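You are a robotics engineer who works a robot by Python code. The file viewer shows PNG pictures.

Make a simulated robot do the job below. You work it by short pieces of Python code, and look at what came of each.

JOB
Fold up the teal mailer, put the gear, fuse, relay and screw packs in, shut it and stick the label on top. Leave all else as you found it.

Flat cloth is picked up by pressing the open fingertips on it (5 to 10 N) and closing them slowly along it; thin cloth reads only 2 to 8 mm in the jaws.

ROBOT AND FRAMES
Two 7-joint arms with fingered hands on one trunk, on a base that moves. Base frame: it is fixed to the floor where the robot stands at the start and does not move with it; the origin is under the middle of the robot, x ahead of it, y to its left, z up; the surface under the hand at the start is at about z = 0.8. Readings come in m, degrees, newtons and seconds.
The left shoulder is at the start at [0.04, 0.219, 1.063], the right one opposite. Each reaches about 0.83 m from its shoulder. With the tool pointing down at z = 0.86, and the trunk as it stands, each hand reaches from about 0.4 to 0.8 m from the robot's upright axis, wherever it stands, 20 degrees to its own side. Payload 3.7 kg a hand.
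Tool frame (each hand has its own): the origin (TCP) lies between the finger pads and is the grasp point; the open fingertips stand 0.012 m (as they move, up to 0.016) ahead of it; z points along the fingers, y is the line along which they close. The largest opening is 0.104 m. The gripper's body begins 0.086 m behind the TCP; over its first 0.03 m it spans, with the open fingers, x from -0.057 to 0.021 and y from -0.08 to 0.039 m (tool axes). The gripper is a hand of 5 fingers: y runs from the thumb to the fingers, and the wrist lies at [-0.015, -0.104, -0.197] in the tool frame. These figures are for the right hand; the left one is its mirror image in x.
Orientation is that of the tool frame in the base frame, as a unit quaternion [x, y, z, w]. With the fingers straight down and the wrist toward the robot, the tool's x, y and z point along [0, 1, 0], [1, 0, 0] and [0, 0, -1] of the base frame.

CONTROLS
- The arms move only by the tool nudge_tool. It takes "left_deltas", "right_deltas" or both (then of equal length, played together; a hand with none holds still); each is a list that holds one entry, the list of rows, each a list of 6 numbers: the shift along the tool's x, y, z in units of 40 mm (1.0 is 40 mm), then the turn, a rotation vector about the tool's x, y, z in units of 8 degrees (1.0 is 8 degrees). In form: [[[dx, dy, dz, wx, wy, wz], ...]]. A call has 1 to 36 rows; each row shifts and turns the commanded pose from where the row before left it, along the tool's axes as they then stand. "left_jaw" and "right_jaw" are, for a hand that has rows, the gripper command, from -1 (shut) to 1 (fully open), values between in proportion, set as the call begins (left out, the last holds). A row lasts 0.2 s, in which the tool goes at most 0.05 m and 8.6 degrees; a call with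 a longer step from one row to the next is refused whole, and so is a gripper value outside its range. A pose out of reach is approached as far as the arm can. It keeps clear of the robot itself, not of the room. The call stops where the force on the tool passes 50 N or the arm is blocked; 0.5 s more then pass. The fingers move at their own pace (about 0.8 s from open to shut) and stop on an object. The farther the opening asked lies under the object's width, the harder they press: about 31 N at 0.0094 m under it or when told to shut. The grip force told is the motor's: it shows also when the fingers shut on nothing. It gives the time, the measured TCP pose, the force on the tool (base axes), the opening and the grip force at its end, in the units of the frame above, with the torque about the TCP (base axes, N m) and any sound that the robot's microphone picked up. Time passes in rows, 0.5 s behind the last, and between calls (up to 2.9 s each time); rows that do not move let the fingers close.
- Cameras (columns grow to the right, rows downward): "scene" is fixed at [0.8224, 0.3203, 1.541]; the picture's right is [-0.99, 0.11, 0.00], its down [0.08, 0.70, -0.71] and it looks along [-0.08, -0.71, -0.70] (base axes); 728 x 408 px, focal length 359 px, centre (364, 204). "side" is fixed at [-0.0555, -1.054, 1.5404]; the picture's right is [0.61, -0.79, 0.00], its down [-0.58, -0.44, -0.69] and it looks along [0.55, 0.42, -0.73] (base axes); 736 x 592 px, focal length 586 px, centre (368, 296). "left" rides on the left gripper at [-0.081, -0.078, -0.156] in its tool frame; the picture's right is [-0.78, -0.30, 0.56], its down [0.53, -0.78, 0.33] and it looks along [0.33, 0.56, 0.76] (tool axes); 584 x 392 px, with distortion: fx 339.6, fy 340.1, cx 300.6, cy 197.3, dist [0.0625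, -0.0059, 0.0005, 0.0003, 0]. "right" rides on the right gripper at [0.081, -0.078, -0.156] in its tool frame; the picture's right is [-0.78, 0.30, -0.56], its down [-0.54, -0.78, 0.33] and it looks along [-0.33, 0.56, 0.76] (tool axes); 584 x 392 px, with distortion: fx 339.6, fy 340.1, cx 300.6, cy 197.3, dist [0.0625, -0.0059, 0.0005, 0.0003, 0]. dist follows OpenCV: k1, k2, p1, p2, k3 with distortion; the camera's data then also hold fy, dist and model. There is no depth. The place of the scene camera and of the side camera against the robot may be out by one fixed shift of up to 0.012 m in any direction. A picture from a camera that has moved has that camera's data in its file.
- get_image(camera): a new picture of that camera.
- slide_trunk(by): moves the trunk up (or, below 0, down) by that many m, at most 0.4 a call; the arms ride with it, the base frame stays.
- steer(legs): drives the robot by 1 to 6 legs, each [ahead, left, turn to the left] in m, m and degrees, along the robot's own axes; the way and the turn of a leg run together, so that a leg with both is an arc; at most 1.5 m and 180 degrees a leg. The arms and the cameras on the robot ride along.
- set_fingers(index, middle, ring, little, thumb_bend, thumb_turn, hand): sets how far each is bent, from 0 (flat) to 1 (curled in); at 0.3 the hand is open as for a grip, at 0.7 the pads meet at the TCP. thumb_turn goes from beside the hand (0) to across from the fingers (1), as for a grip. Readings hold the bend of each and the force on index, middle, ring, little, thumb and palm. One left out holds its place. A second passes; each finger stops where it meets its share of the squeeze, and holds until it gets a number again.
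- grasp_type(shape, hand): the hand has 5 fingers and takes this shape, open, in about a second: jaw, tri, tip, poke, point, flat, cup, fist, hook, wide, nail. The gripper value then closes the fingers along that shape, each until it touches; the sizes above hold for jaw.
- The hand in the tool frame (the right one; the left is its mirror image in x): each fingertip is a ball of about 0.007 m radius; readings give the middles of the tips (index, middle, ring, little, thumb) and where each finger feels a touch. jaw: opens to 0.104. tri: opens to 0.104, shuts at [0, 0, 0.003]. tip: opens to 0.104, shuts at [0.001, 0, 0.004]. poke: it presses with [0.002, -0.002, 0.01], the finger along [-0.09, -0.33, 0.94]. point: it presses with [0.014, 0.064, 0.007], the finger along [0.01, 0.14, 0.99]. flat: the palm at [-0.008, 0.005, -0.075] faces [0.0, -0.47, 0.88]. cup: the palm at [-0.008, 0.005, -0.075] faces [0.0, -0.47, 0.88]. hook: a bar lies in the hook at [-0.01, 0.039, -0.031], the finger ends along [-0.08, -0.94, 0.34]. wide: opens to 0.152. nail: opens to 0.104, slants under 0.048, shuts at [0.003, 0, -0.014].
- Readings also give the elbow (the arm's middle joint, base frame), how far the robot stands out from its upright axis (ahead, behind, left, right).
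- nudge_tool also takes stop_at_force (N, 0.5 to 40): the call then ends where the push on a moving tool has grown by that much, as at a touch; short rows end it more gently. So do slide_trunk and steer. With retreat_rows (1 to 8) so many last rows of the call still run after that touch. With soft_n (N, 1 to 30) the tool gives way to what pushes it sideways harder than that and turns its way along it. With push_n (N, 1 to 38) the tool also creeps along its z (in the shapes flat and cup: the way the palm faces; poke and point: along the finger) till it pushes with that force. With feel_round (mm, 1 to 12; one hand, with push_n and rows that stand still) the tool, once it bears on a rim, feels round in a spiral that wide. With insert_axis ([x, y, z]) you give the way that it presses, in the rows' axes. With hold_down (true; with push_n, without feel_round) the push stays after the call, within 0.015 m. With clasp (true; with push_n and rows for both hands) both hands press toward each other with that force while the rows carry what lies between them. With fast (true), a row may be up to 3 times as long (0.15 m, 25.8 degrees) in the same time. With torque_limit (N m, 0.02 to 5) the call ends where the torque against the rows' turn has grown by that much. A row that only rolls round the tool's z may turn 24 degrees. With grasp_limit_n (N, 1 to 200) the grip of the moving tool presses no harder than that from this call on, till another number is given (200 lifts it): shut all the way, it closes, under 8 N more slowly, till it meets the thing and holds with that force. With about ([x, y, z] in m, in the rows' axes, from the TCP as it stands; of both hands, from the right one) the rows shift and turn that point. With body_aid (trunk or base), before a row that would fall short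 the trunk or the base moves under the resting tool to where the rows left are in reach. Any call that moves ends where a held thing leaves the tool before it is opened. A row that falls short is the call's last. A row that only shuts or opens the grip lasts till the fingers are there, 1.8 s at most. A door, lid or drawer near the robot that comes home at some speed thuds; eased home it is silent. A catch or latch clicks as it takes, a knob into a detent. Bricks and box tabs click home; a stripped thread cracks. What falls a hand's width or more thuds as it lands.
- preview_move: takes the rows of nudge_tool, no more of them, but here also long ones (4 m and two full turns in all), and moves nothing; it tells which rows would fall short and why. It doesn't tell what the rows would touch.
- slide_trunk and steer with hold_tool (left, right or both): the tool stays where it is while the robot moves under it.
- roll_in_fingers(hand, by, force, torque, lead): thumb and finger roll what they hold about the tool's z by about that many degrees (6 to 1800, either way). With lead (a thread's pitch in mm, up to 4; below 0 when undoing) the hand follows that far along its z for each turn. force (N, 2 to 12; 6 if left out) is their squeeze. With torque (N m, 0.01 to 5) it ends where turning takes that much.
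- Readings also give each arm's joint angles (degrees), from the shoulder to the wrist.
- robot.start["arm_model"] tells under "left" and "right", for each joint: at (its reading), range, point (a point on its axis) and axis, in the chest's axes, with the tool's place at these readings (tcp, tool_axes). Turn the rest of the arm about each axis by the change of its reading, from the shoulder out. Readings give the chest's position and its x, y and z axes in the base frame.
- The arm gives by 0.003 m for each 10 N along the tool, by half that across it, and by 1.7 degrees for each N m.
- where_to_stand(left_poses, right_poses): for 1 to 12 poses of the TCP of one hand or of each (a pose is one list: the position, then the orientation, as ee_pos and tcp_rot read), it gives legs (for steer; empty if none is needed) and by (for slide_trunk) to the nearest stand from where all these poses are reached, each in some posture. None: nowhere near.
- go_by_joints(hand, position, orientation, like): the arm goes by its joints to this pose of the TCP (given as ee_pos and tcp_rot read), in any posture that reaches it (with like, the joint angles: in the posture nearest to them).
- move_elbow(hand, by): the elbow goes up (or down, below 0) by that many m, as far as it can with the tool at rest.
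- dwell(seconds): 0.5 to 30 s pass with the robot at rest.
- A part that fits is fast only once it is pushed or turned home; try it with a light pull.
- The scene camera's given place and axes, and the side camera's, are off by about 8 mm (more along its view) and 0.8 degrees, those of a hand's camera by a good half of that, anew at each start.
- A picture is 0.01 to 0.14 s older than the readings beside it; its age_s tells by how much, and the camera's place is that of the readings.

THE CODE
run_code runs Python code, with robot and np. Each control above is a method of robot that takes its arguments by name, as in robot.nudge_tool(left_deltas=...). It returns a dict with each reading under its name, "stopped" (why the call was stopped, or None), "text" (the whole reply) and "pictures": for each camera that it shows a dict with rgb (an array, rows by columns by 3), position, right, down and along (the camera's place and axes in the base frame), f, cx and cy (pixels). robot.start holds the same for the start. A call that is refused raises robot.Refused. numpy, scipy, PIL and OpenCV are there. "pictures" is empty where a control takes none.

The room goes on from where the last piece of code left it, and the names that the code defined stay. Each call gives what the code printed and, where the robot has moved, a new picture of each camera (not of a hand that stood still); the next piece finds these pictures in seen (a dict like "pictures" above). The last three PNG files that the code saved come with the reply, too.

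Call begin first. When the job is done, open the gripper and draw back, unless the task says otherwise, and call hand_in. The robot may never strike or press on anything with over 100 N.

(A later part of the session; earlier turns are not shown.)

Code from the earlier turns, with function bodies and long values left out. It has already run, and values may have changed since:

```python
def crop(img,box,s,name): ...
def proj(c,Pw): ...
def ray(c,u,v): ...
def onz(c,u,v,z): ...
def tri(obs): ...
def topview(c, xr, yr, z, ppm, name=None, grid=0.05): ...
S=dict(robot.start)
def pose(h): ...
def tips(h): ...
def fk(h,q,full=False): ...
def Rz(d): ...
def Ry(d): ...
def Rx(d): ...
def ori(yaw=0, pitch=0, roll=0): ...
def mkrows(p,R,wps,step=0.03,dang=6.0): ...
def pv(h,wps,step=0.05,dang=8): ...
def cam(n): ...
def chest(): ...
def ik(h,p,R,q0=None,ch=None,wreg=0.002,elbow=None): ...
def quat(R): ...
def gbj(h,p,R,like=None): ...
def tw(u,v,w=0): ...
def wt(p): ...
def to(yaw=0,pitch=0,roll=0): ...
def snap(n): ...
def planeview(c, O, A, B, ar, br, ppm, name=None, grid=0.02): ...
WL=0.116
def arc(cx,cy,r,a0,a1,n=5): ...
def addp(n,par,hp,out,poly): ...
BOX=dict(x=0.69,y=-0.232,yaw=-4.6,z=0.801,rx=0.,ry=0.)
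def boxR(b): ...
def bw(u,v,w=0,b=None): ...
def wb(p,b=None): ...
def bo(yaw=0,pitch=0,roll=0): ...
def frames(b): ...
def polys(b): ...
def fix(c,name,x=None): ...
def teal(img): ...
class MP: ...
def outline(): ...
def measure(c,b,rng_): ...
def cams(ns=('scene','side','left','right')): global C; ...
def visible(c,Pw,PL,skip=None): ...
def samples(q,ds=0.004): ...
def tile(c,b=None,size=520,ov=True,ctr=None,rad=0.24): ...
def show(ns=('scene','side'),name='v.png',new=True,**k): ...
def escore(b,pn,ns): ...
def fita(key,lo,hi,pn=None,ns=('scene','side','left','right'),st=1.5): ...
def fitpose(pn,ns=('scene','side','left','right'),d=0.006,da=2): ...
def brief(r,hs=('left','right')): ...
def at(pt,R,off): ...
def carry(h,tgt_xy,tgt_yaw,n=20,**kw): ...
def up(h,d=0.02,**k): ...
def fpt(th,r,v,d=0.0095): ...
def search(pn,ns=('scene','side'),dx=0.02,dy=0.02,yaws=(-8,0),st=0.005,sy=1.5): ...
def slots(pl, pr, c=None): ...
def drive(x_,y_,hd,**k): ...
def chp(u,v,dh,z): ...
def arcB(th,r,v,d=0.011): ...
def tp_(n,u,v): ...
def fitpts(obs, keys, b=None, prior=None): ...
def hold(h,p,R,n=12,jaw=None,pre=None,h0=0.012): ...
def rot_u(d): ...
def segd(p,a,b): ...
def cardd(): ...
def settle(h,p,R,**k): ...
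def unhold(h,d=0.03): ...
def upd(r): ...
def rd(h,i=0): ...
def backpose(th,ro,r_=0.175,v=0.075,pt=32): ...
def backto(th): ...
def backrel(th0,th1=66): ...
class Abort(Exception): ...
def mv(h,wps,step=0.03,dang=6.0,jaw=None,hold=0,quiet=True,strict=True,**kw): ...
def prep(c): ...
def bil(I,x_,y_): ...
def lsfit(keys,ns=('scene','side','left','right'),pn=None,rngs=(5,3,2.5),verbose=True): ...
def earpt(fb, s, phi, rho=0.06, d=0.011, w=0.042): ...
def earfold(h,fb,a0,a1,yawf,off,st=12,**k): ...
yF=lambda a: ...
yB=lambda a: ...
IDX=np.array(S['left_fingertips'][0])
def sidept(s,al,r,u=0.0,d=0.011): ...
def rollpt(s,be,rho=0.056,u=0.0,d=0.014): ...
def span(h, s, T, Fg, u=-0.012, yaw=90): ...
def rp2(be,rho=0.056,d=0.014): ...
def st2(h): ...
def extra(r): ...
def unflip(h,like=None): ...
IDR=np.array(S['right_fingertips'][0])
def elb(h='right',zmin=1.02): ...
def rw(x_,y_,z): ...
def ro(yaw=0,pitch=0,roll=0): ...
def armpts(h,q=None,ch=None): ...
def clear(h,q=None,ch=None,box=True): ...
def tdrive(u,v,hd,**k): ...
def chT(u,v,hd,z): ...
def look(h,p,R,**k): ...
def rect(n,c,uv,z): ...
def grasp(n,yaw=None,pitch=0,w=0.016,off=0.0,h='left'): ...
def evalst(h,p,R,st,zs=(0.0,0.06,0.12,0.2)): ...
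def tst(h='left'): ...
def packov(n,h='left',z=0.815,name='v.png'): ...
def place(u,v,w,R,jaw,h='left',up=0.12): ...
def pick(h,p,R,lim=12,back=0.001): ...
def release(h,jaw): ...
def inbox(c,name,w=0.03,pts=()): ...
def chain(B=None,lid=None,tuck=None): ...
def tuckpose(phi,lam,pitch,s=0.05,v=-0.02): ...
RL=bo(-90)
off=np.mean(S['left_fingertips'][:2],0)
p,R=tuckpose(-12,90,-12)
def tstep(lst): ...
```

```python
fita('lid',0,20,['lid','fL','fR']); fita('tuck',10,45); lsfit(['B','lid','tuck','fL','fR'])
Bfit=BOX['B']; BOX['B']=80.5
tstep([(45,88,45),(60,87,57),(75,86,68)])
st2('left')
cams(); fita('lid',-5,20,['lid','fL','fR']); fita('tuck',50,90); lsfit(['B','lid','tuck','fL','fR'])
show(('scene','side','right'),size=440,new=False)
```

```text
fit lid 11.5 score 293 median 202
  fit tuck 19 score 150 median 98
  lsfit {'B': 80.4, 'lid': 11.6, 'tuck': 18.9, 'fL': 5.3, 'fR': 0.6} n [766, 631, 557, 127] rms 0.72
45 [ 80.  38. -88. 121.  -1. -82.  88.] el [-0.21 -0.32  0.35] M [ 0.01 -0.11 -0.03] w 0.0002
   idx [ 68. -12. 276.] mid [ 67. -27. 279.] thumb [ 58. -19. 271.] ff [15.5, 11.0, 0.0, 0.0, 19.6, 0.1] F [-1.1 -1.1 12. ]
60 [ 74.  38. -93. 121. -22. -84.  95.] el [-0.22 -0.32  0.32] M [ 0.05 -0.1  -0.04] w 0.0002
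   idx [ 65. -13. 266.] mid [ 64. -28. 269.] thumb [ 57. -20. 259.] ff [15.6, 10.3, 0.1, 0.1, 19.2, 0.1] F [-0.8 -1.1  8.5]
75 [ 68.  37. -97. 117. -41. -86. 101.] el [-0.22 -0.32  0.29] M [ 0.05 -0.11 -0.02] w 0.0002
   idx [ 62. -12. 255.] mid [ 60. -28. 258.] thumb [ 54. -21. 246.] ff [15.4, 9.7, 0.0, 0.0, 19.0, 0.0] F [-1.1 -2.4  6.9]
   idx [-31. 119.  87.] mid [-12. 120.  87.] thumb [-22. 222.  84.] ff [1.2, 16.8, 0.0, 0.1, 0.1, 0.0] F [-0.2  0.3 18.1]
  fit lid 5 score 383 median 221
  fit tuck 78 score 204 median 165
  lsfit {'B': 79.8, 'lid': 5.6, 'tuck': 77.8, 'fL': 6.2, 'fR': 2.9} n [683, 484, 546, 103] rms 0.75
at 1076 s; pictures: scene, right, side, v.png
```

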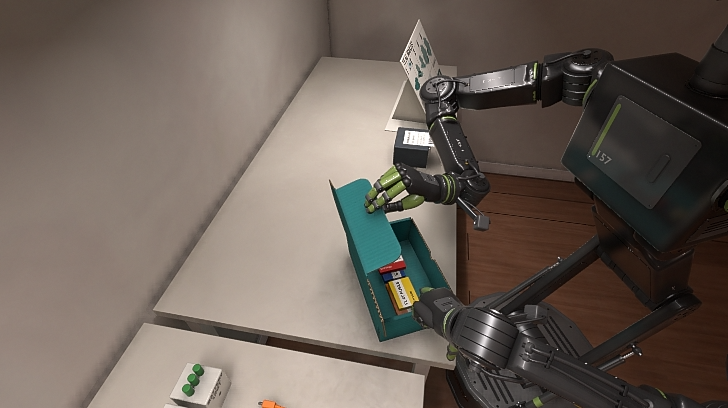

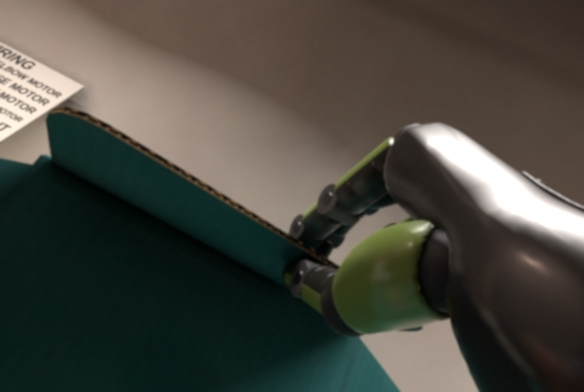

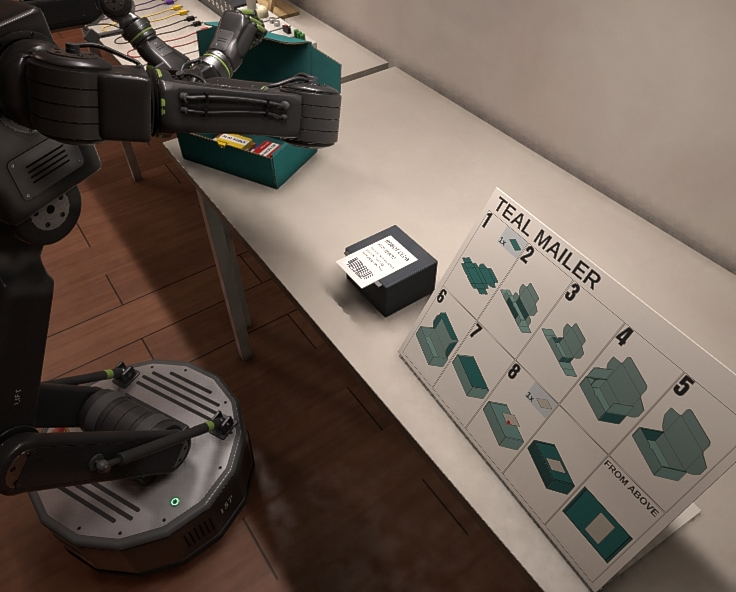

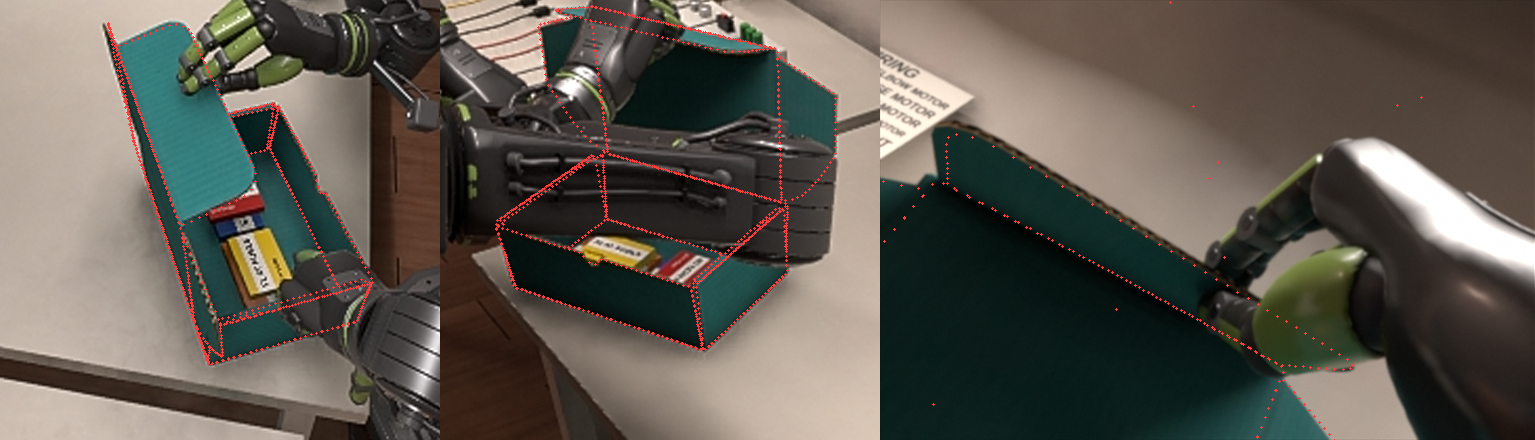

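```python
BOX['B']=80.5
tstep([(88,85,78),(100,84,85)])
cams(); fita('lid',-5,20,['lid','fL','fR']); fita('tuck',85,120); lsfit(['B','lid','tuck','fL','fR'])
show(('scene','side','right'),size=440,new=False)
```

```text
88 [  65.   35. -101.  110.  -55.  -89.  108.] el [-0.22 -0.31  0.27] M [ 0.05 -0.09  0.01] w 0.0002
   idx [ 63. -12. 248.] mid [ 61. -28. 250.] thumb [ 57. -20. 238.] ff [14.9, 9.3, 0.0, 0.0, 18.8, 0.0] F [-1.3 -0.4  6.3]
100 [  62.   33. -103.  103.  -65.  -90.  114.] el [-0.22 -0.3   0.26] M [ 0.04 -0.1   0.04] w 0.0002
   idx [ 63. -13. 239.] mid [ 60. -29. 240.] thumb [ 58. -21. 228.] ff [15.4, 9.3, 0.0, 0.0, 18.9, 0.0] F [-1.1  0.5  6.2]
  fit lid 2.5 score 463 median 186
  fit tuck 99 score 239 median 173
  lsfit {'B': 79.9, 'lid': 3.5, 'tuck': 98.8, 'fL': 6.7, 'fR': 2.7} n [677, 436, 541, 102] rms 0.80
at 1079 s; pictures: scene, right, side, v.png
```

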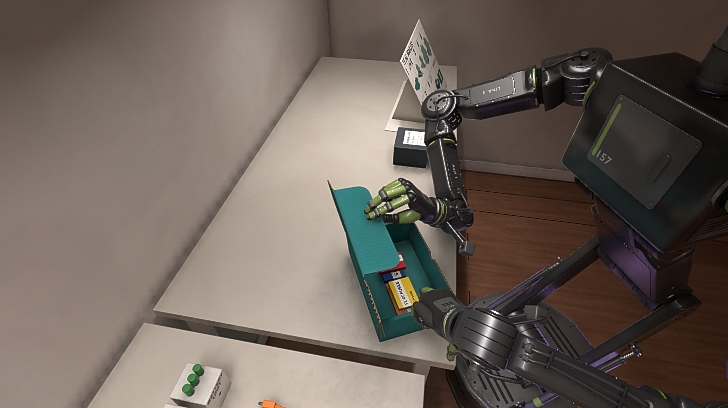

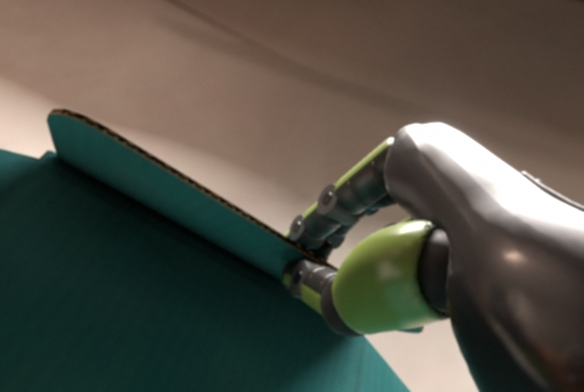

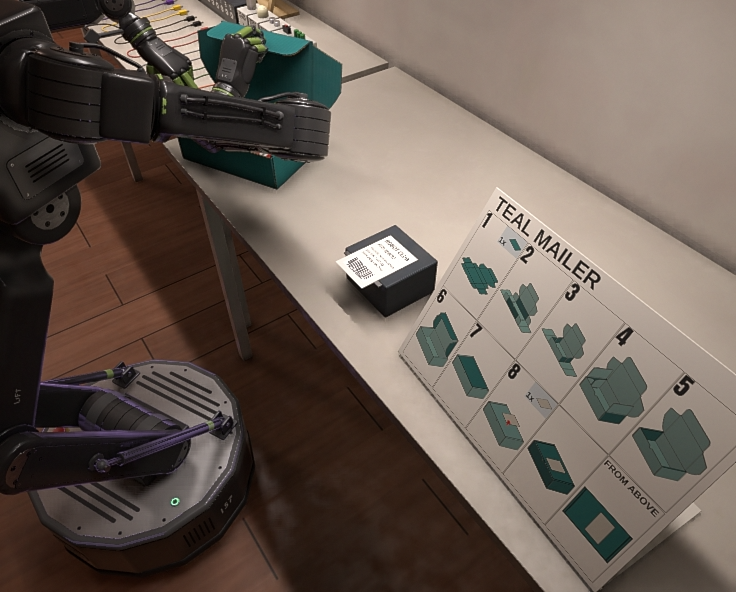

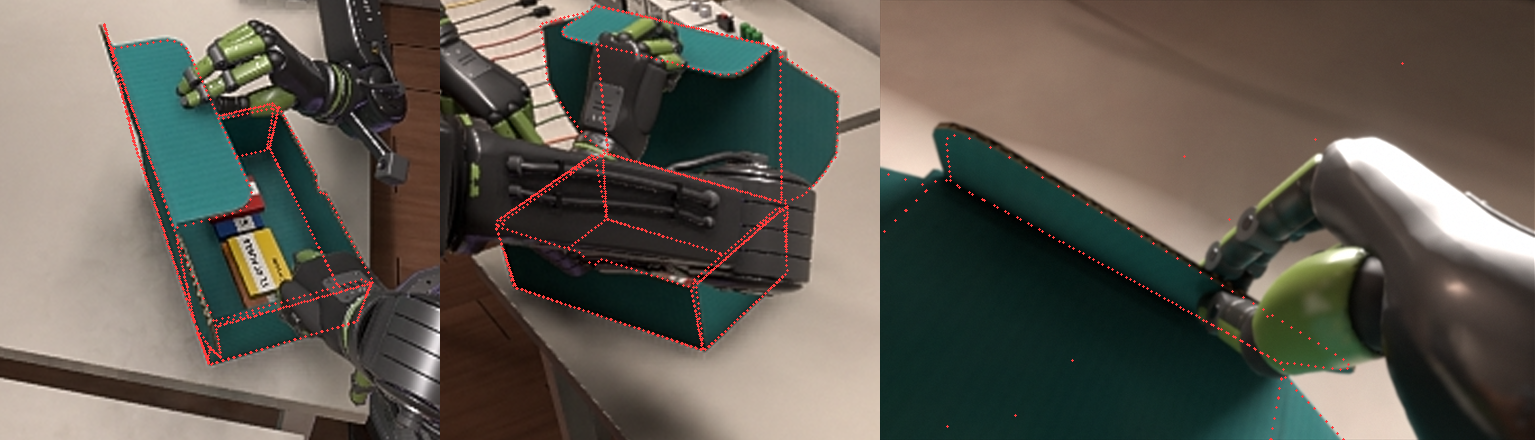

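```python
BOX['B']=80.5
tstep([(106,84,86),(88,87,78),(73,89,68)])
r=upd(robot.nudge_tool(right_deltas=[[[0]*6]*5],right_jaw=-0.2)); st2('right')
p,R=pose('right')
mv('right',[(p-R[:,2]*0.05,R)],step=0.015)
mv('right',[(bw(-0.05,-0.10,0.28),bo(10,35))],step=0.025,dang=5); print(np.round(S['right_joint angles']))
cams(); fita('lid',-5,20,['lid','fL','fR']); fita('tuck',50,100); lsfit(['B','lid','tuck','fL','fR']); st2('left')
show(('scene','side','right'),size=440,new=False)
```

```text
106 [  62.   32. -103.  100.  -66.  -91.  115.] el [-0.22 -0.29  0.26] M [ 0.03 -0.11  0.02] w 0.0002
   idx [ 66. -12. 233.] mid [ 64. -28. 234.] thumb [ 62. -20. 221.] ff [15.7, 10.7, 0.1, 0.1, 19.4, 0.0] F [-0.6 -0.4  6.8]
88 [  64.   35. -101.  111.  -56.  -89.  108.] el [-0.22 -0.31  0.27] M [ 0.14 -0.09 -0.07] w 0.0002
   idx [ 55.  -9. 245.] mid [ 55. -30. 246.] thumb [ 51. -20. 233.] ff [17.7, 6.4, 0.0, 0.1, 20.5, 0.1] F [-0.1 -1.6  3.4]
73 [ 67.  37. -97. 118. -42. -87. 100.] el [-0.22 -0.32  0.29] M [ 0.13 -0.09 -0.06] w 0.0002
   idx [ 53. -11. 254.] mid [ 53. -30. 255.] thumb [ 47. -20. 244.] ff [16.6, 4.9, 0.0, 0.0, 19.5, 0.0] F [-0.1 -2.6  1.8]
   idx [ 62.  -9. 277.] mid [ 62. -27. 276.] thumb [ 40. -18. 225.] ff [0.0, 0.1, 0.1, 0.1, 0.0, 0.0] F [-0.1 -0.6  0.7]
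  >> right hand out of reach, approached as far as the arm can: row 5 (row 5: joint 4 at its end (1 is at the shoulder); short by 0.004 m and 1.0 degrees)
  >> left_still pressing with: 18
  >> left_touch: [[-0.0087, 0.0511, 0.01], [0.0075, 0.0512, 0.0106], -, -, -]
  >> right hand out of reach, approached as far as the arm can: row 5 (row 5: joint 4 at its end (1 is at the shoulder); short by 0.004 m and 1.0 degrees)
   R box mm [-33.6 -73.8 277.3] F [-0.2  0.   0.2] w 0.0424 ff [0.0, 0.0, 0.0, 0.0, 0.0, 0.1] q [ 78  58 -91 144  -5 -79  89]
   err mm [16.4 26.2 -2.7] deg 10.8
Traceback (most recent call last):
  File "code121", line 7, in <module>
    mv('right',[(bw(-0.05,-0.10,0.28),bo(10,35))],step=0.025,dang=5); print(np.round(S['right_joint angles']))
    ~~^^^^^^^^^^^^^^^^^^^^^^^^^^^^^^^^^^^^^^^^^^^^^^^^^^^^^^^^^^^^^^
  File "code44", line 16, in mv
    if bad and strict: raise Abort('move fell short')
                       ^^^^^^^^^^^^^^^^^^^^^^^^^^^^^^
Abort: move fell short
at 1088 s; pictures: scene, right, side
```

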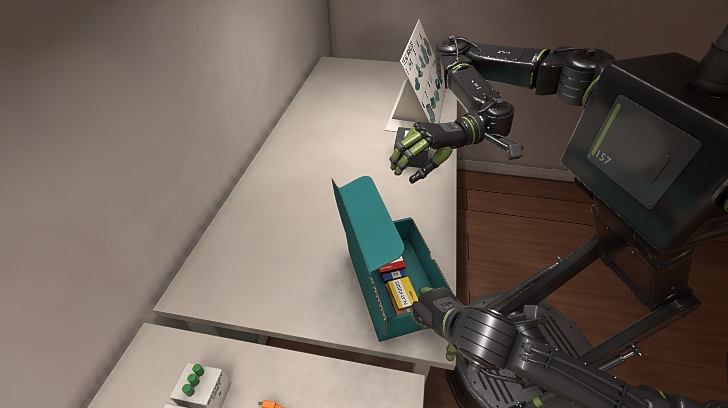

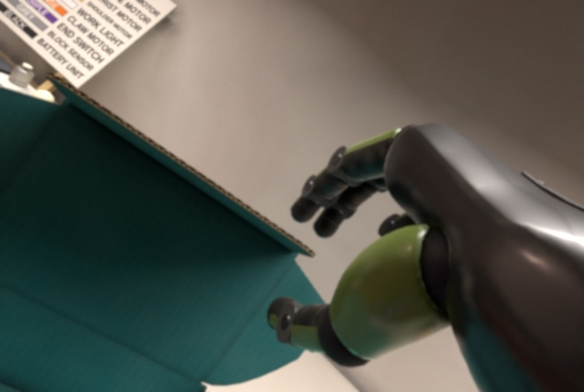

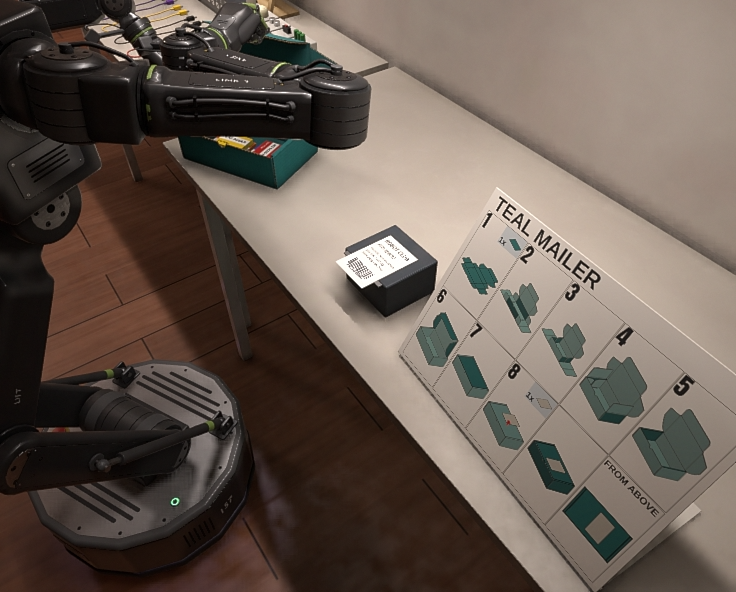

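```python
mv('right',[(bw(-0.02,-0.12,0.29),bo(25,25)),(bw(-0.02,-0.24,0.28),bo(50,20))],step=0.025,dang=5); print(np.round(S['right_joint angles']))
cams(); fita('lid',-5,20,['lid','fL','fR']); fita('tuck',50,100); lsfit(['x','y','yaw','B','lid','tuck','fL','fR']); st2('left')
show(('scene','side','right'),size=440,new=False)
print(IDX,IDR)
def flappt(side,psi,s=0.053,r=0.108,d=0.0095,lam=None):
    H,K,dl,t=chain(None,None if lam is None else lam-BOX['B']); nl=np.array([-dl[1],dl[0]])  # inward normal of the lid (u,w)
    a=np.radians(psi); dep=s*np.sin(a)-d*np.cos(a); v=WL+s*np.cos(a)+d*np.sin(a); q=H+r*dl+dep*nl
    return bw(q[0],side*v,q[1])
for su,sv in[(-0.44,0.0),(-0.46,0.0)]:
    ch=(bw(su,sv,0.395),Rz(BOX['yaw'])); print(su,sv,wt(bw(su,sv)).round(2))
    for h,side,o in(('right',-1,IDR),('left',1,IDX)):
        q=np.array([70,50,-70,80,100,-60,-30.])
        for psi in(-15,45,90,136):
            R=bo(-side*78,22); p,R=at(flappt(side,psi),R,o); q,e,a,el=ik(h,p,R,q,ch=ch,elbow=-0.03); print('  ',h,psi,wb(p).round(3),np.round(q),round(float(e),4),wb(el).round(2),clear(h,q,ch,False))
```

```text
[ 93.  81. -87. 100. 127. -49. -43.]
  fit lid 7 score 451 median 276
  fit tuck 69.5 score 253 median 189
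  lsfit {'x': 0.6877, 'y': -0.1429, 'yaw': 9.6, 'B': 79.3, 'lid': 8.8, 'tuck': 70.6, 'fL': 5.4, 'fR': 2.9} n [660, 341, 522, 770] rms 0.66
   idx [-29. 122.  85.] mid [-11. 120.  86.] thumb [-21. 224.  83.] ff [1.6, 16.5, 0.0, 0.0, 0.0, 0.1] F [ 0.9 -0.5 18.2]
[-0.0142  0.062  -0.0003] [0.0139 0.063  0.    ]
-0.44 0.0 [-0.25 -0.37  0.  ]
   right -15 [ 0.124 -0.225  0.162] [ 77.  49. -84.  62. 144. -64. -83.] 0.0 [-0.18 -0.44  0.35] (0.128, 'card', 'elbow')
   right 45 [ 0.071 -0.22   0.164] [ 79.  59. -90.  80. 146. -56. -81.] 0.0 [-0.22 -0.48  0.36] (0.102, 'card', 'elbow')
   right 90 [ 0.049 -0.186  0.165] [ 80.  60. -92.  90. 143. -49. -76.] 0.0 [-0.23 -0.48  0.37] (0.1, 'card', 'elbow')
   right 136 [ 0.058 -0.145  0.164] [ 81.  55. -94.  91. 141. -44. -72.] 0.0 [-0.21 -0.47  0.36] (0.113, 'card', 'elbow')
   left -15 [0.125 0.224 0.162] [ 77.  49. -85.  63. 144. -64. -83.] 0.0 [-0.18  0.45  0.35] (0.479, 'wallB', 'fing')
   left 45 [0.071 0.219 0.164] [ 80.  59. -91.  81. 146. -55. -81.] 0.0 [-0.22  0.48  0.36] (0.522, 'wallB', 'fing')
   left 90 [0.049 0.185 0.165] [ 81.  60. -93.  90. 143. -48. -76.] 0.0 [-0.23  0.49  0.37] (0.524, 'wallB', 'fing')
   left 136 [0.058 0.144 0.164] [ 82.  55. -94.  91. 141. -43. -71.] 0.0 [-0.2   0.47  0.36] (0.498, 'wallB', 'fing')
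-0.46 0.0 [-0.26 -0.38  0.  ]
   right -15 [ 0.124 -0.225  0.162] [ 77.  44. -84.  54. 144. -68. -85.] 0.0 [-0.19 -0.42  0.35] (0.144, 'card', 'elbow')
   right 45 [ 0.071 -0.22   0.164] [ 80.  55. -91.  74. 147. -58. -83.] 0.0 [-0.23 -0.47  0.36] (0.112, 'card', 'elbow')
   right 90 [ 0.049 -0.186  0.165] [ 81.  57. -93.  85. 145. -50. -78.] 0.0 [-0.24 -0.47  0.37] (0.109, 'card', 'elbow')
   right 136 [ 0.058 -0.145  0.164] [ 82.  52. -94.  85. 143. -46. -74.] 0.0 [-0.21 -0.46  0.36] (0.122, 'card', 'elbow')
   left -15 [0.125 0.224 0.162] [ 78.  44. -84.  55. 144. -67. -85.] 0.0 [-0.18  0.43  0.35] (0.479, 'wallB', 'fing')
   left 45 [0.071 0.219 0.164] [ 81.  55. -92.  75. 147. -57. -82.] 0.0 [-0.23  0.47  0.36] (0.522, 'wallB', 'fing')
   left 90 [0.049 0.185 0.165] [ 81.  57. -93.  85. 144. -50. -77.] 0.0 [-0.23  0.48  0.37] (0.524, 'wallB', 'fing')
   left 136 [0.058 0.144 0.164] [ 82.  52. -95.  85. 143. -45. -74.] 0.0 [-0.21  0.46  0.36] (0.498, 'wallB', 'fing')
at 1091 s; pictures: scene, right, side, v.png
```

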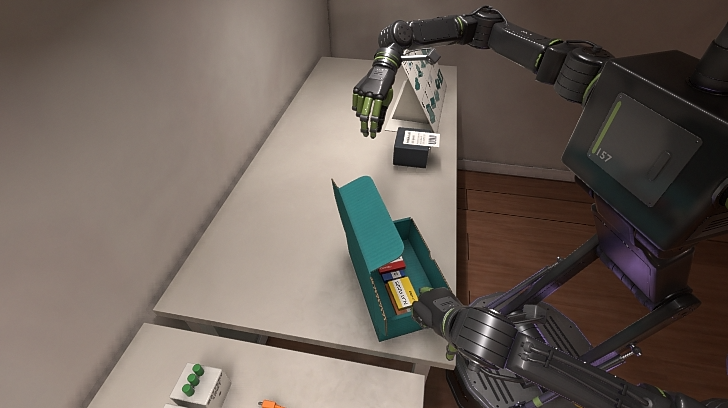

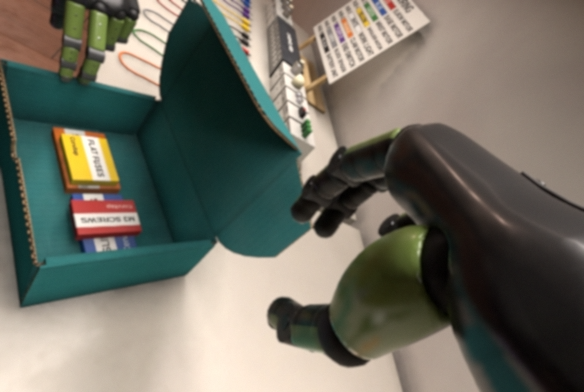

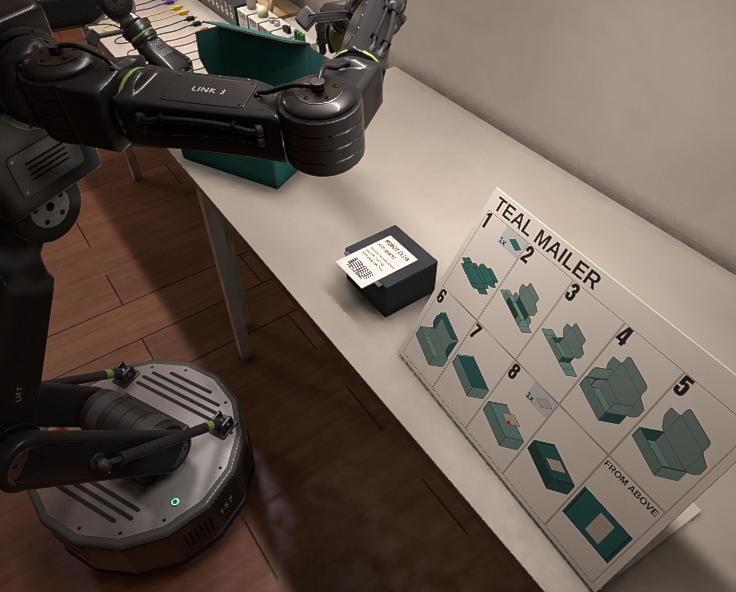

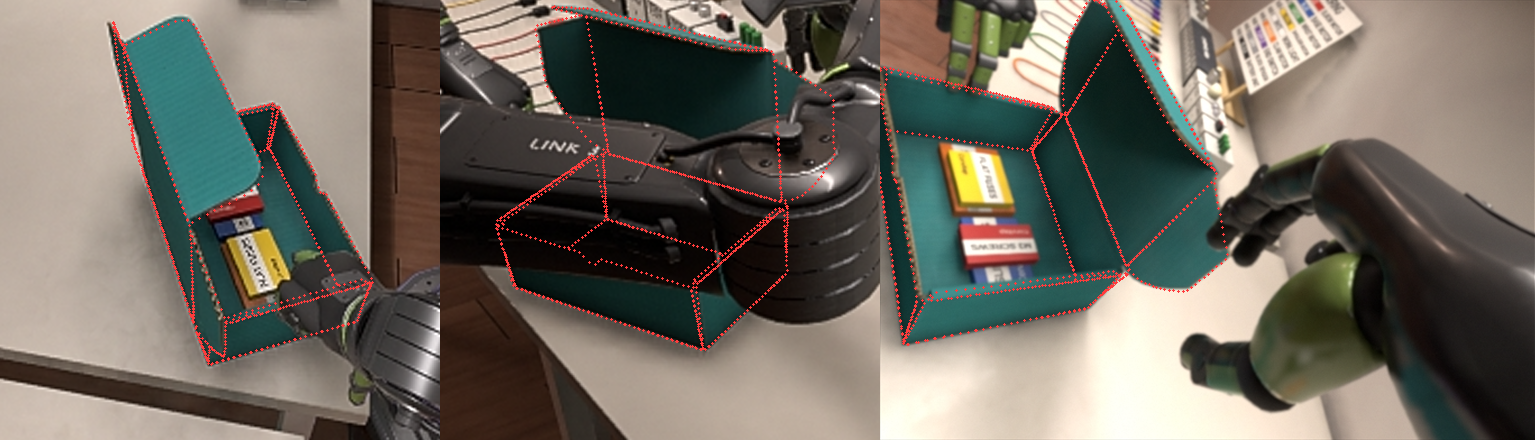

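```python
unhold('left',0.04)
mv('right',[(bw(-0.02,-0.26,0.30),bo(60,20))],step=0.025)
st=bw(-0.45,0.0,0); drive(st[0],st[1],BOX['yaw'],hold_tool='both')
print(clear('right'),wb(np.array(S['chest position']))); st2('left')
off=np.mean(S['left_fingertips'][:2],0)
p,R=at(bw(-0.02,0.124,0.087),RL,off)
hold('left',p,R,n=20); st2('left')
r=upd(robot.grasp_type(shape='point',hand='right')); print(S['right_fingertips'], r['text'].count('still pressing'))
```

```text
robot [0.2462, -0.2146, 9.2] None
(0.113, 'lid', 'fing') [-0.4477  0.0036  0.3969]
   idx [-28. 122. 121.] mid [-12. 121. 121.] thumb [-21. 224. 123.] ff [0.1, 0.0, 0.1, 0.0, 0.1, 0.1] F [ 1.  -0.2 -0.4]
  >> left_still pressing with: 20
  >> left_touch: [[-0.0097, 0.0509, 0.0094], [0.0082, 0.0502, 0.0102], -, -, -]
   L box mm [-19.5 172.6  87.4] F [-0.6  1.4 15.1] w 0.0885 ff [4.4, 16.5, 0.0, 0.0, 0.1, 0.0] q [ 54  54 -62 100 100 -66 -56]
   idx [-29. 122.  86.] mid [-12. 122.  87.] thumb [-19. 224.  82.] ff [4.4, 16.5, 0.0, 0.0, 0.1, 0.0] F [-0.6  1.4 15.1]
[[0.0138, 0.065, -0.0008], [-0.0097, -0.0085, -0.0521], [-0.024, -0.0095, -0.059], [-0.0368, -0.0112, -0.0612], [0.0189, 0.0324, -0.0254]] 1
at 1102 s; pictures: scene, right, side
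```

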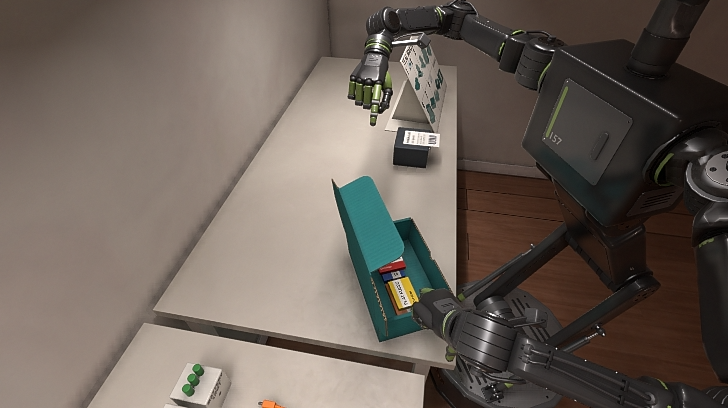

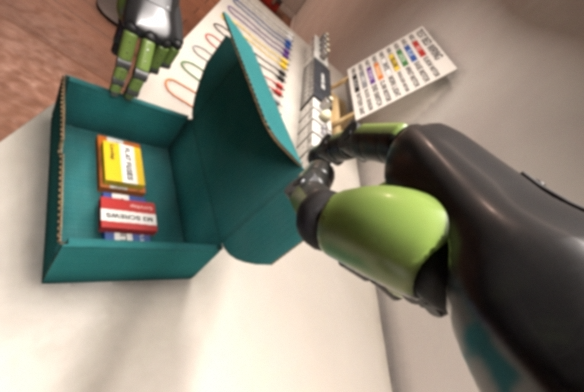

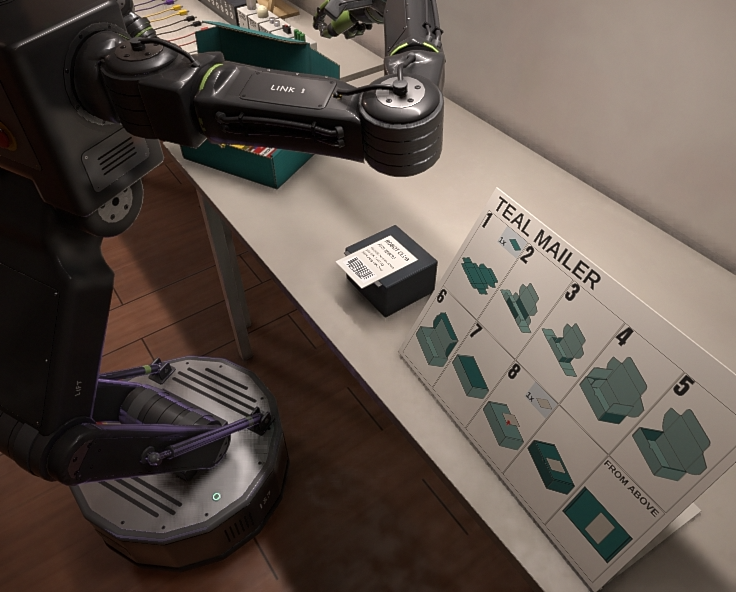

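```python
IDR=np.array([0.0138,0.064,-0.0005])
RF=bo(78,22)
def fl(h,R,o,side,pts,w=0.163,hold=2):
    mv(h,[at(bw(u,side*v,w),R,o) for u,v in pts],step=0.008,hold=hold); rd(h,0)
def fitflap(k,lo,hi,ns=('scene','side','left','right')):
    cams(); b=dict(BOX); best=None
    for B_i in (79,82,85,88,91):
        for lam in np.arange(80,112,2.5):
            bb=dict(BOX,B=B_i,lid=lam-B_i); s=escore(bb,['lid','tuck','B','fL' if k=='fR' else 'fR'],ns)
            if best is None or s>best[0]: best=(s,B_i,lam-B_i)
    BOX['B'],BOX['lid']=float(best[1]),float(best[2]); fita(k,lo,hi,st=2.5,ns=ns); lsfit(['B','lid','tuck','fL','fR'],ns=ns)
    H,K,dl,t=chain(); print('  hinge at push height',(H+0.084*dl).round(4))
mv('right',[at(bw(0.06,-0.24,0.25),RF,IDR),at(bw(0.125,-0.215,0.19),RF,IDR),at(bw(0.125,-0.170,0.163),RF,IDR)],step=0.02)
rd('right',0); print(np.round(S['right_joint angles']),clear('right',box=False))
fl('right',RF,IDR,-1,[(0.075,0.168)])
fitflap('fR',-5,50); st2('left')
show(('scene','side','right'),size=440,new=False)
```

```text
r tip [ 124.7 -171.8  161.6] F [ 1.26 -0.92 -0.4 ] ff [0.0, 0.0, 0.0, 0.0, 0.0, 0.0] 
[ 73.  45. -79.  55. 141. -67. -86.] (0.136, 'card', 'elbow')
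    r tip [  74.3 -170.1  162.3] F [ 1.4  -0.14 -0.57] ff [1.2, 0.0, 0.1, 0.1, 0.0, 0.0]  [[0.0188, 0.0612, -0.0003], -, -, -, -]
  fit fR 22.5 score 82 median 60
  lsfit {'B': 87.4, 'lid': 4.3, 'tuck': 73.7, 'fL': 0.1, 'fR': 20.6} n [570, 575, 601, 737] rms 0.72
  hinge at push height [0.083  0.1639]
   idx [-29. 121.  86.] mid [-11. 122.  86.] thumb [-19. 224.  82.] ff [1.7, 18.3, 0.0, 0.1, 0.0, 0.0] F [-2.4  1.6 19.7]
at 1108 s; pictures: scene, right, side, v.png
```

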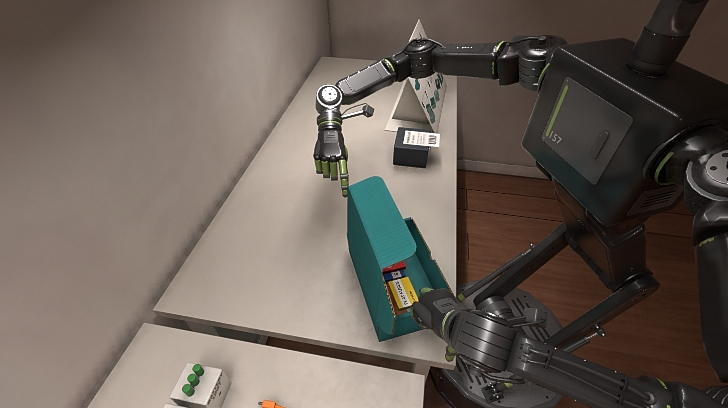

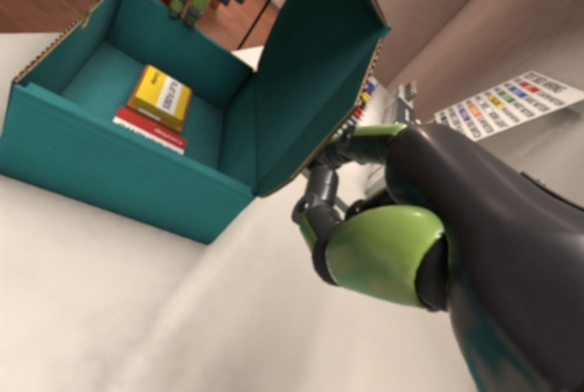

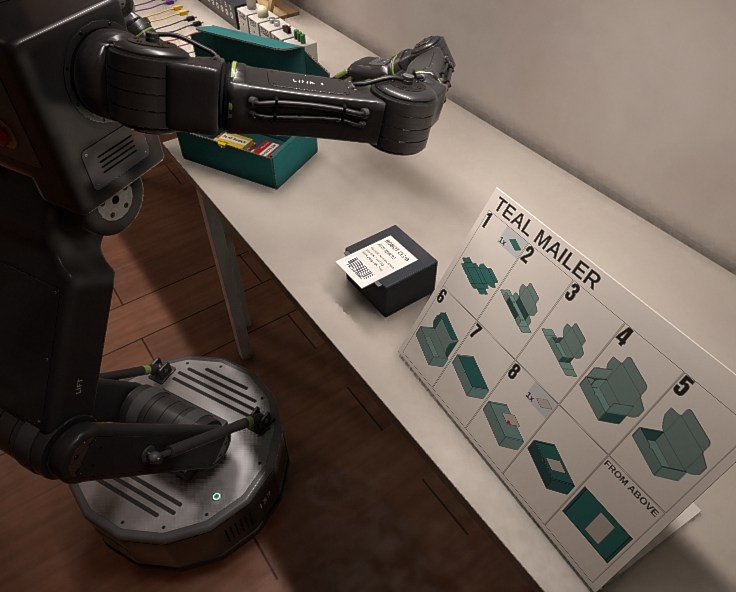

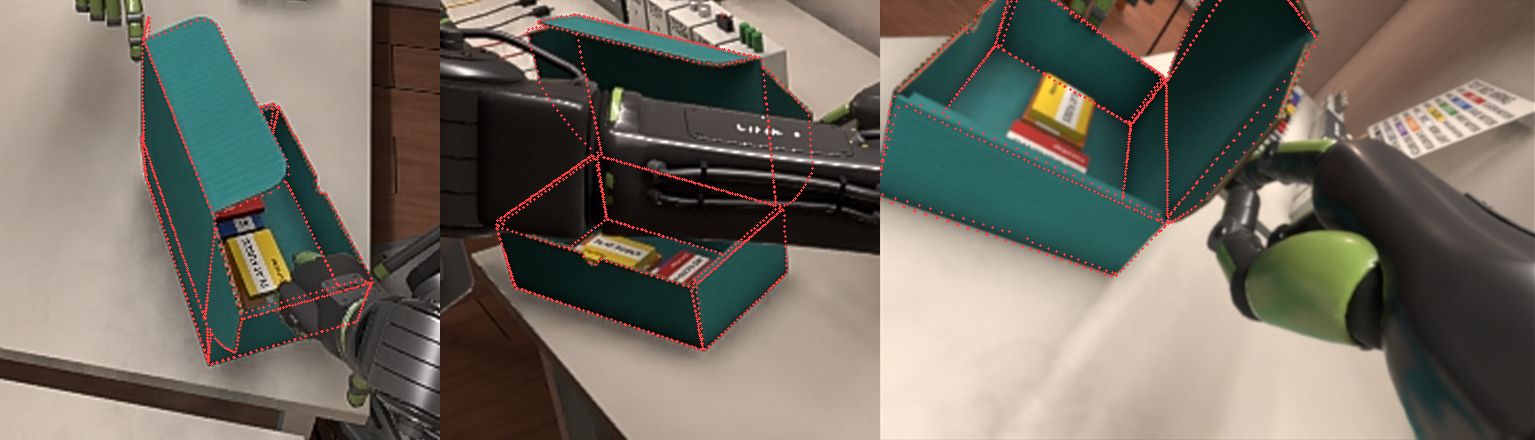

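```python
def frel(psi,uh,s=0.052,d=0.009):
    a=np.radians(psi); return (uh-(s*np.sin(a)-d*np.cos(a)),WL+s*np.cos(a)+d*np.sin(a))
fl('right',RF,IDR,-1,[frel(35,0.083),frel(50,0.083)])
fl('right',RF,IDR,-1,[frel(65,0.084),frel(80,0.086)])
fitflap('fR',55,100); st2('left')
show(('scene','side','right'),size=440,new=False)
```

```text
r tip [  48.8 -158.7  162.6] F [ 1.27 -1.59 -0.11] ff [2.4, 0.0, 0.0, 0.0, 0.1, 0.1]  [[0.0194, 0.067, 0.0042], -, -, -, -]
    r tip [  36.5 -134.3  163.7] F [ 2.17 -1.58  0.79] ff [2.1, 0.0, 0.0, 0.0, 0.1, 0.1]  [[0.0203, 0.0658, 0.0028], -, -, -, -]
  fit fR 63.33 score 21 median 13
  lsfit {'B': 90.8, 'lid': 17.7, 'tuck': 67.1, 'fL': -14.7, 'fR': 62.0} n [252, 328, 270, 474] rms 1.01
  hinge at push height [0.0543 0.1597]
   idx [-28. 121.  86.] mid [-11. 118.  85.] thumb [-19. 224.  82.] ff [4.1, 15.4, 0.0, 0.0, 0.0, 0.0] F [-1.8  0.9 18.9]
at 1111 s; pictures: scene, right, side, v.png
```

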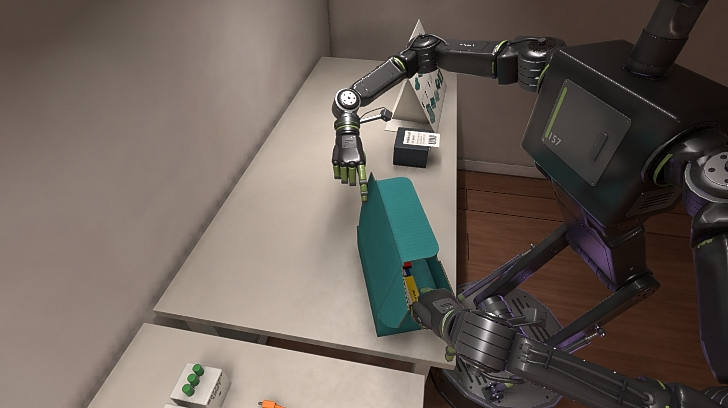

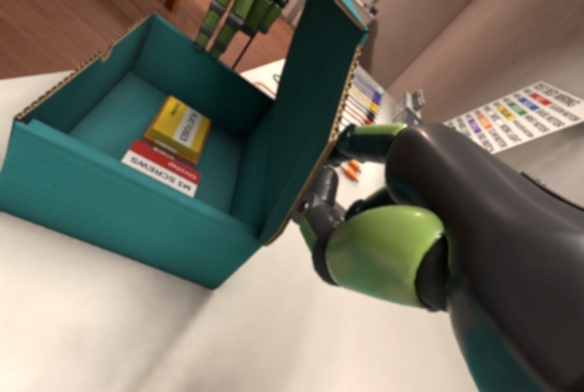

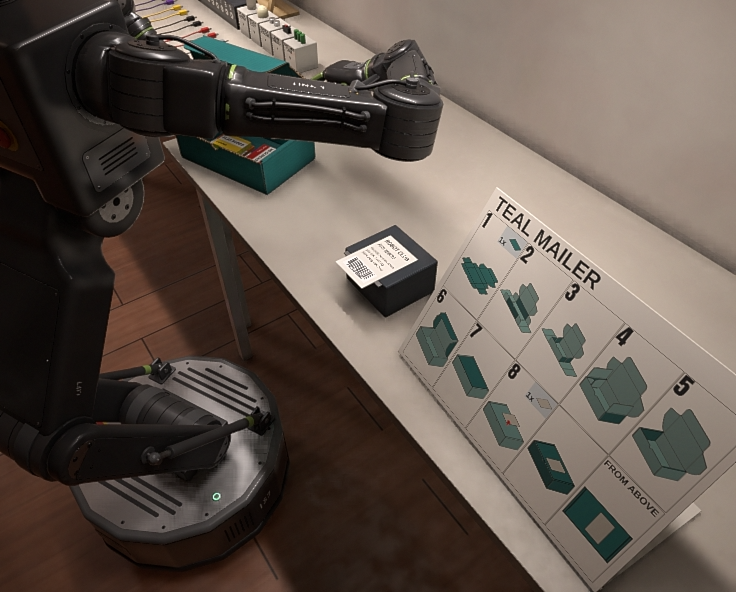

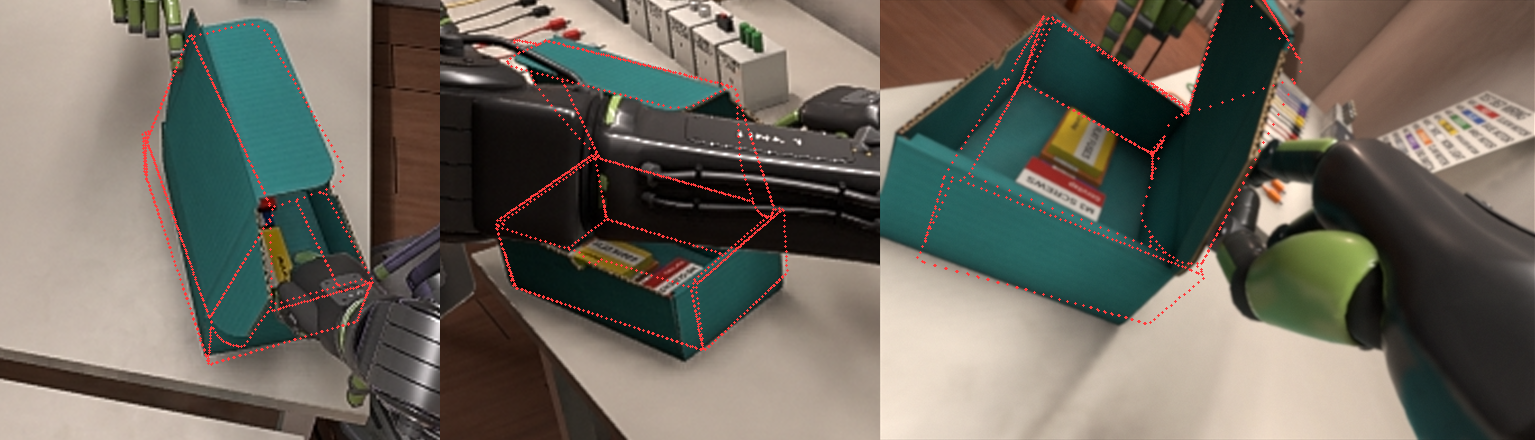

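```python
BP=dict(BOX); piv=bw(-0.012,0.122,0)
def pivot(b,dy,piv):
    c=piv+Rz(dy)@(np.array([b['x'],b['y'],0.8])-piv); return dict(b,x=float(c[0]),y=float(c[1]),yaw=b['yaw']+dy)
ns=('scene','side','left','right')
sc_=[(escore(pivot(BP,d,piv),['base','F','SR','SL','spR','spL'],ns),d) for d in np.arange(-14,14,0.5)]
print(max(sc_)); BOX.update(pivot(BP,float(max(sc_)[1]),piv))
lsfit(['x','y','yaw'],pn=['base','F','SR','SL','spR','spL','IL','IR'])
BOX.update(fL=0,tuck=71)
fitflap('fR',0,90); lsfit(['x','y','yaw','F','B','lid','tuck','fL','fR'])
rd('right',0); st2('left'); print(wt(polys(BOX)['base']).round(3))
show(('scene','side','right'),size=440,new=False)
```

```text
(np.float64(1094.1051924421622), np.float64(-6.0))
  lsfit {'x': 0.676, 'y': -0.1452, 'yaw': 3.3} n [159, 343, 431, 394] rms 0.74
  fit fR 11.67 score 94 median 47
  lsfit {'B': 90.5, 'lid': 14.4, 'tuck': 70.4, 'fL': 0.2, 'fR': 11.9} n [580, 542, 548, 780] rms 0.72
  hinge at push height [0.0597 0.1612]
  lsfit {'x': 0.6758, 'y': -0.1457, 'yaw': 3.2, 'F': 87.8, 'B': 90.1, 'lid': 14.9, 'tuck': 70.1, 'fL': 1.2, 'fR': 11.6} n [585, 550, 547, 772] rms 0.69
    r tip [  63.5 -127.2  163.7] F [ 2.33 -1.33  0.79] ff [2.1, 0.0, 0.0, 0.0, 0.1, 0.1]  [[0.0203, 0.0658, 0.0028], -, -, -, -]
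   idx [-30. 119.  86.] mid [-12. 118.  85.] thumb [-32. 222.  82.] ff [4.1, 15.4, 0.0, 0.0, 0.0, 0.0] F [-1.9  0.7 18.9]
[[ 0.167 -0.029  0.001]
 [ 0.256 -0.264  0.001]
 [ 0.102 -0.322  0.001]
 [ 0.013 -0.087  0.001]]
at 1111 s; pictures: v.png
```

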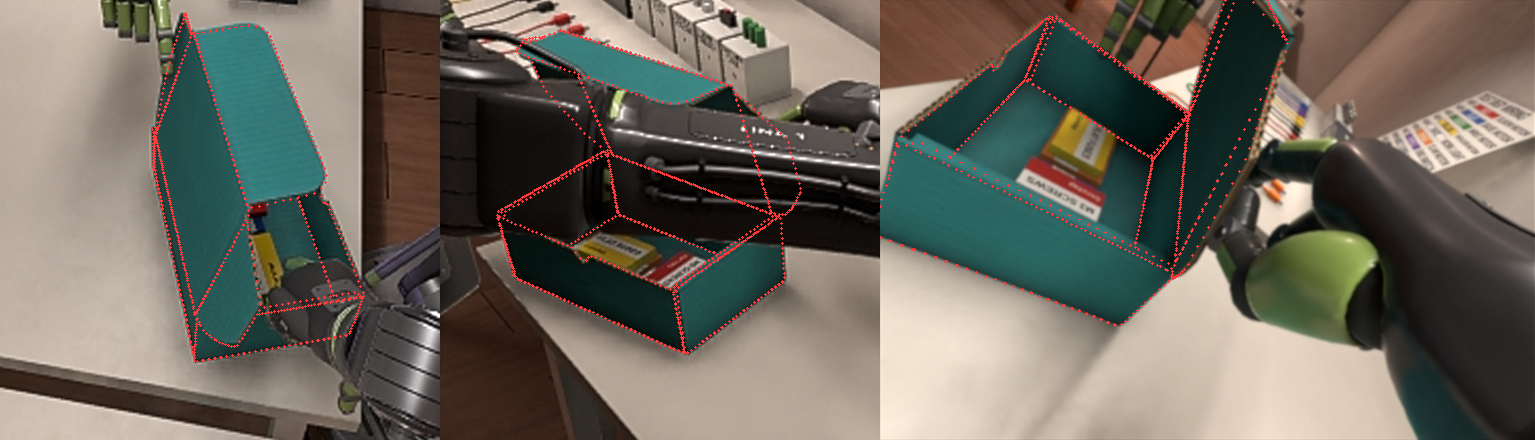

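```python
p,R=pose('right'); t=wb(tips('right')[0])
mv('right',[at(bw(0.125,-0.14,0.163),R,IDR),at(bw(0.125,-0.225,0.17),R,IDR)],step=0.008,hold=2)
unhold('left',0.012)
RL=bo(-90); off=np.mean(S['left_fingertips'][:2],0)
cams(); lsfit(['x','y','yaw'],pn=['base','F','SR','SL','spR','spL','IL','IR'])
p,R=at(bw(-0.005,0.1245,0.087),RL,off)
hold('left',p,R,n=23); st2('left')
fitflap('fR',-5,40); lsfit(['x','y','yaw','F','B','lid','tuck','fL','fR'])
show(('scene','side','right'),size=440,new=False)
```

```text
lsfit {'x': 0.6747, 'y': -0.143, 'yaw': 2.5} n [164, 383, 451, 338] rms 0.76
  >> left_still pressing with: 23
  >> left_touch: [-, [0.0071, 0.0518, 0.0121], -, -, -]
   L box mm [ -5.2 174.4  90.7] F [-2.9  2.8 19.2] w 0.0883 ff [0.0, 23.3, 0.0, 0.0, 0.1, 0.0] q [ 56  48 -61  91 103 -73 -65]
   idx [-13. 124.  90.] mid [  3. 123.  89.] thumb [ -5. 226.  85.] ff [0.0, 23.3, 0.0, 0.0, 0.1, 0.0] F [-2.9  2.8 19.2]
  fit fR 12.5 score 81 median 44
  lsfit {'B': 83.2, 'lid': 13.3, 'tuck': 68.6, 'fL': 5.0, 'fR': 11.5} n [606, 592, 493, 514] rms 0.77
  hinge at push height [0.0818 0.1629]
  lsfit {'x': 0.675, 'y': -0.1438, 'yaw': 2.6, 'F': 87.1, 'B': 83.4, 'lid': 13.2, 'tuck': 68.5, 'fL': 5.4, 'fR': 11.8} n [609, 594, 493, 510] rms 0.76
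at 1121 s; pictures: scene, right, left, side, v.png
```

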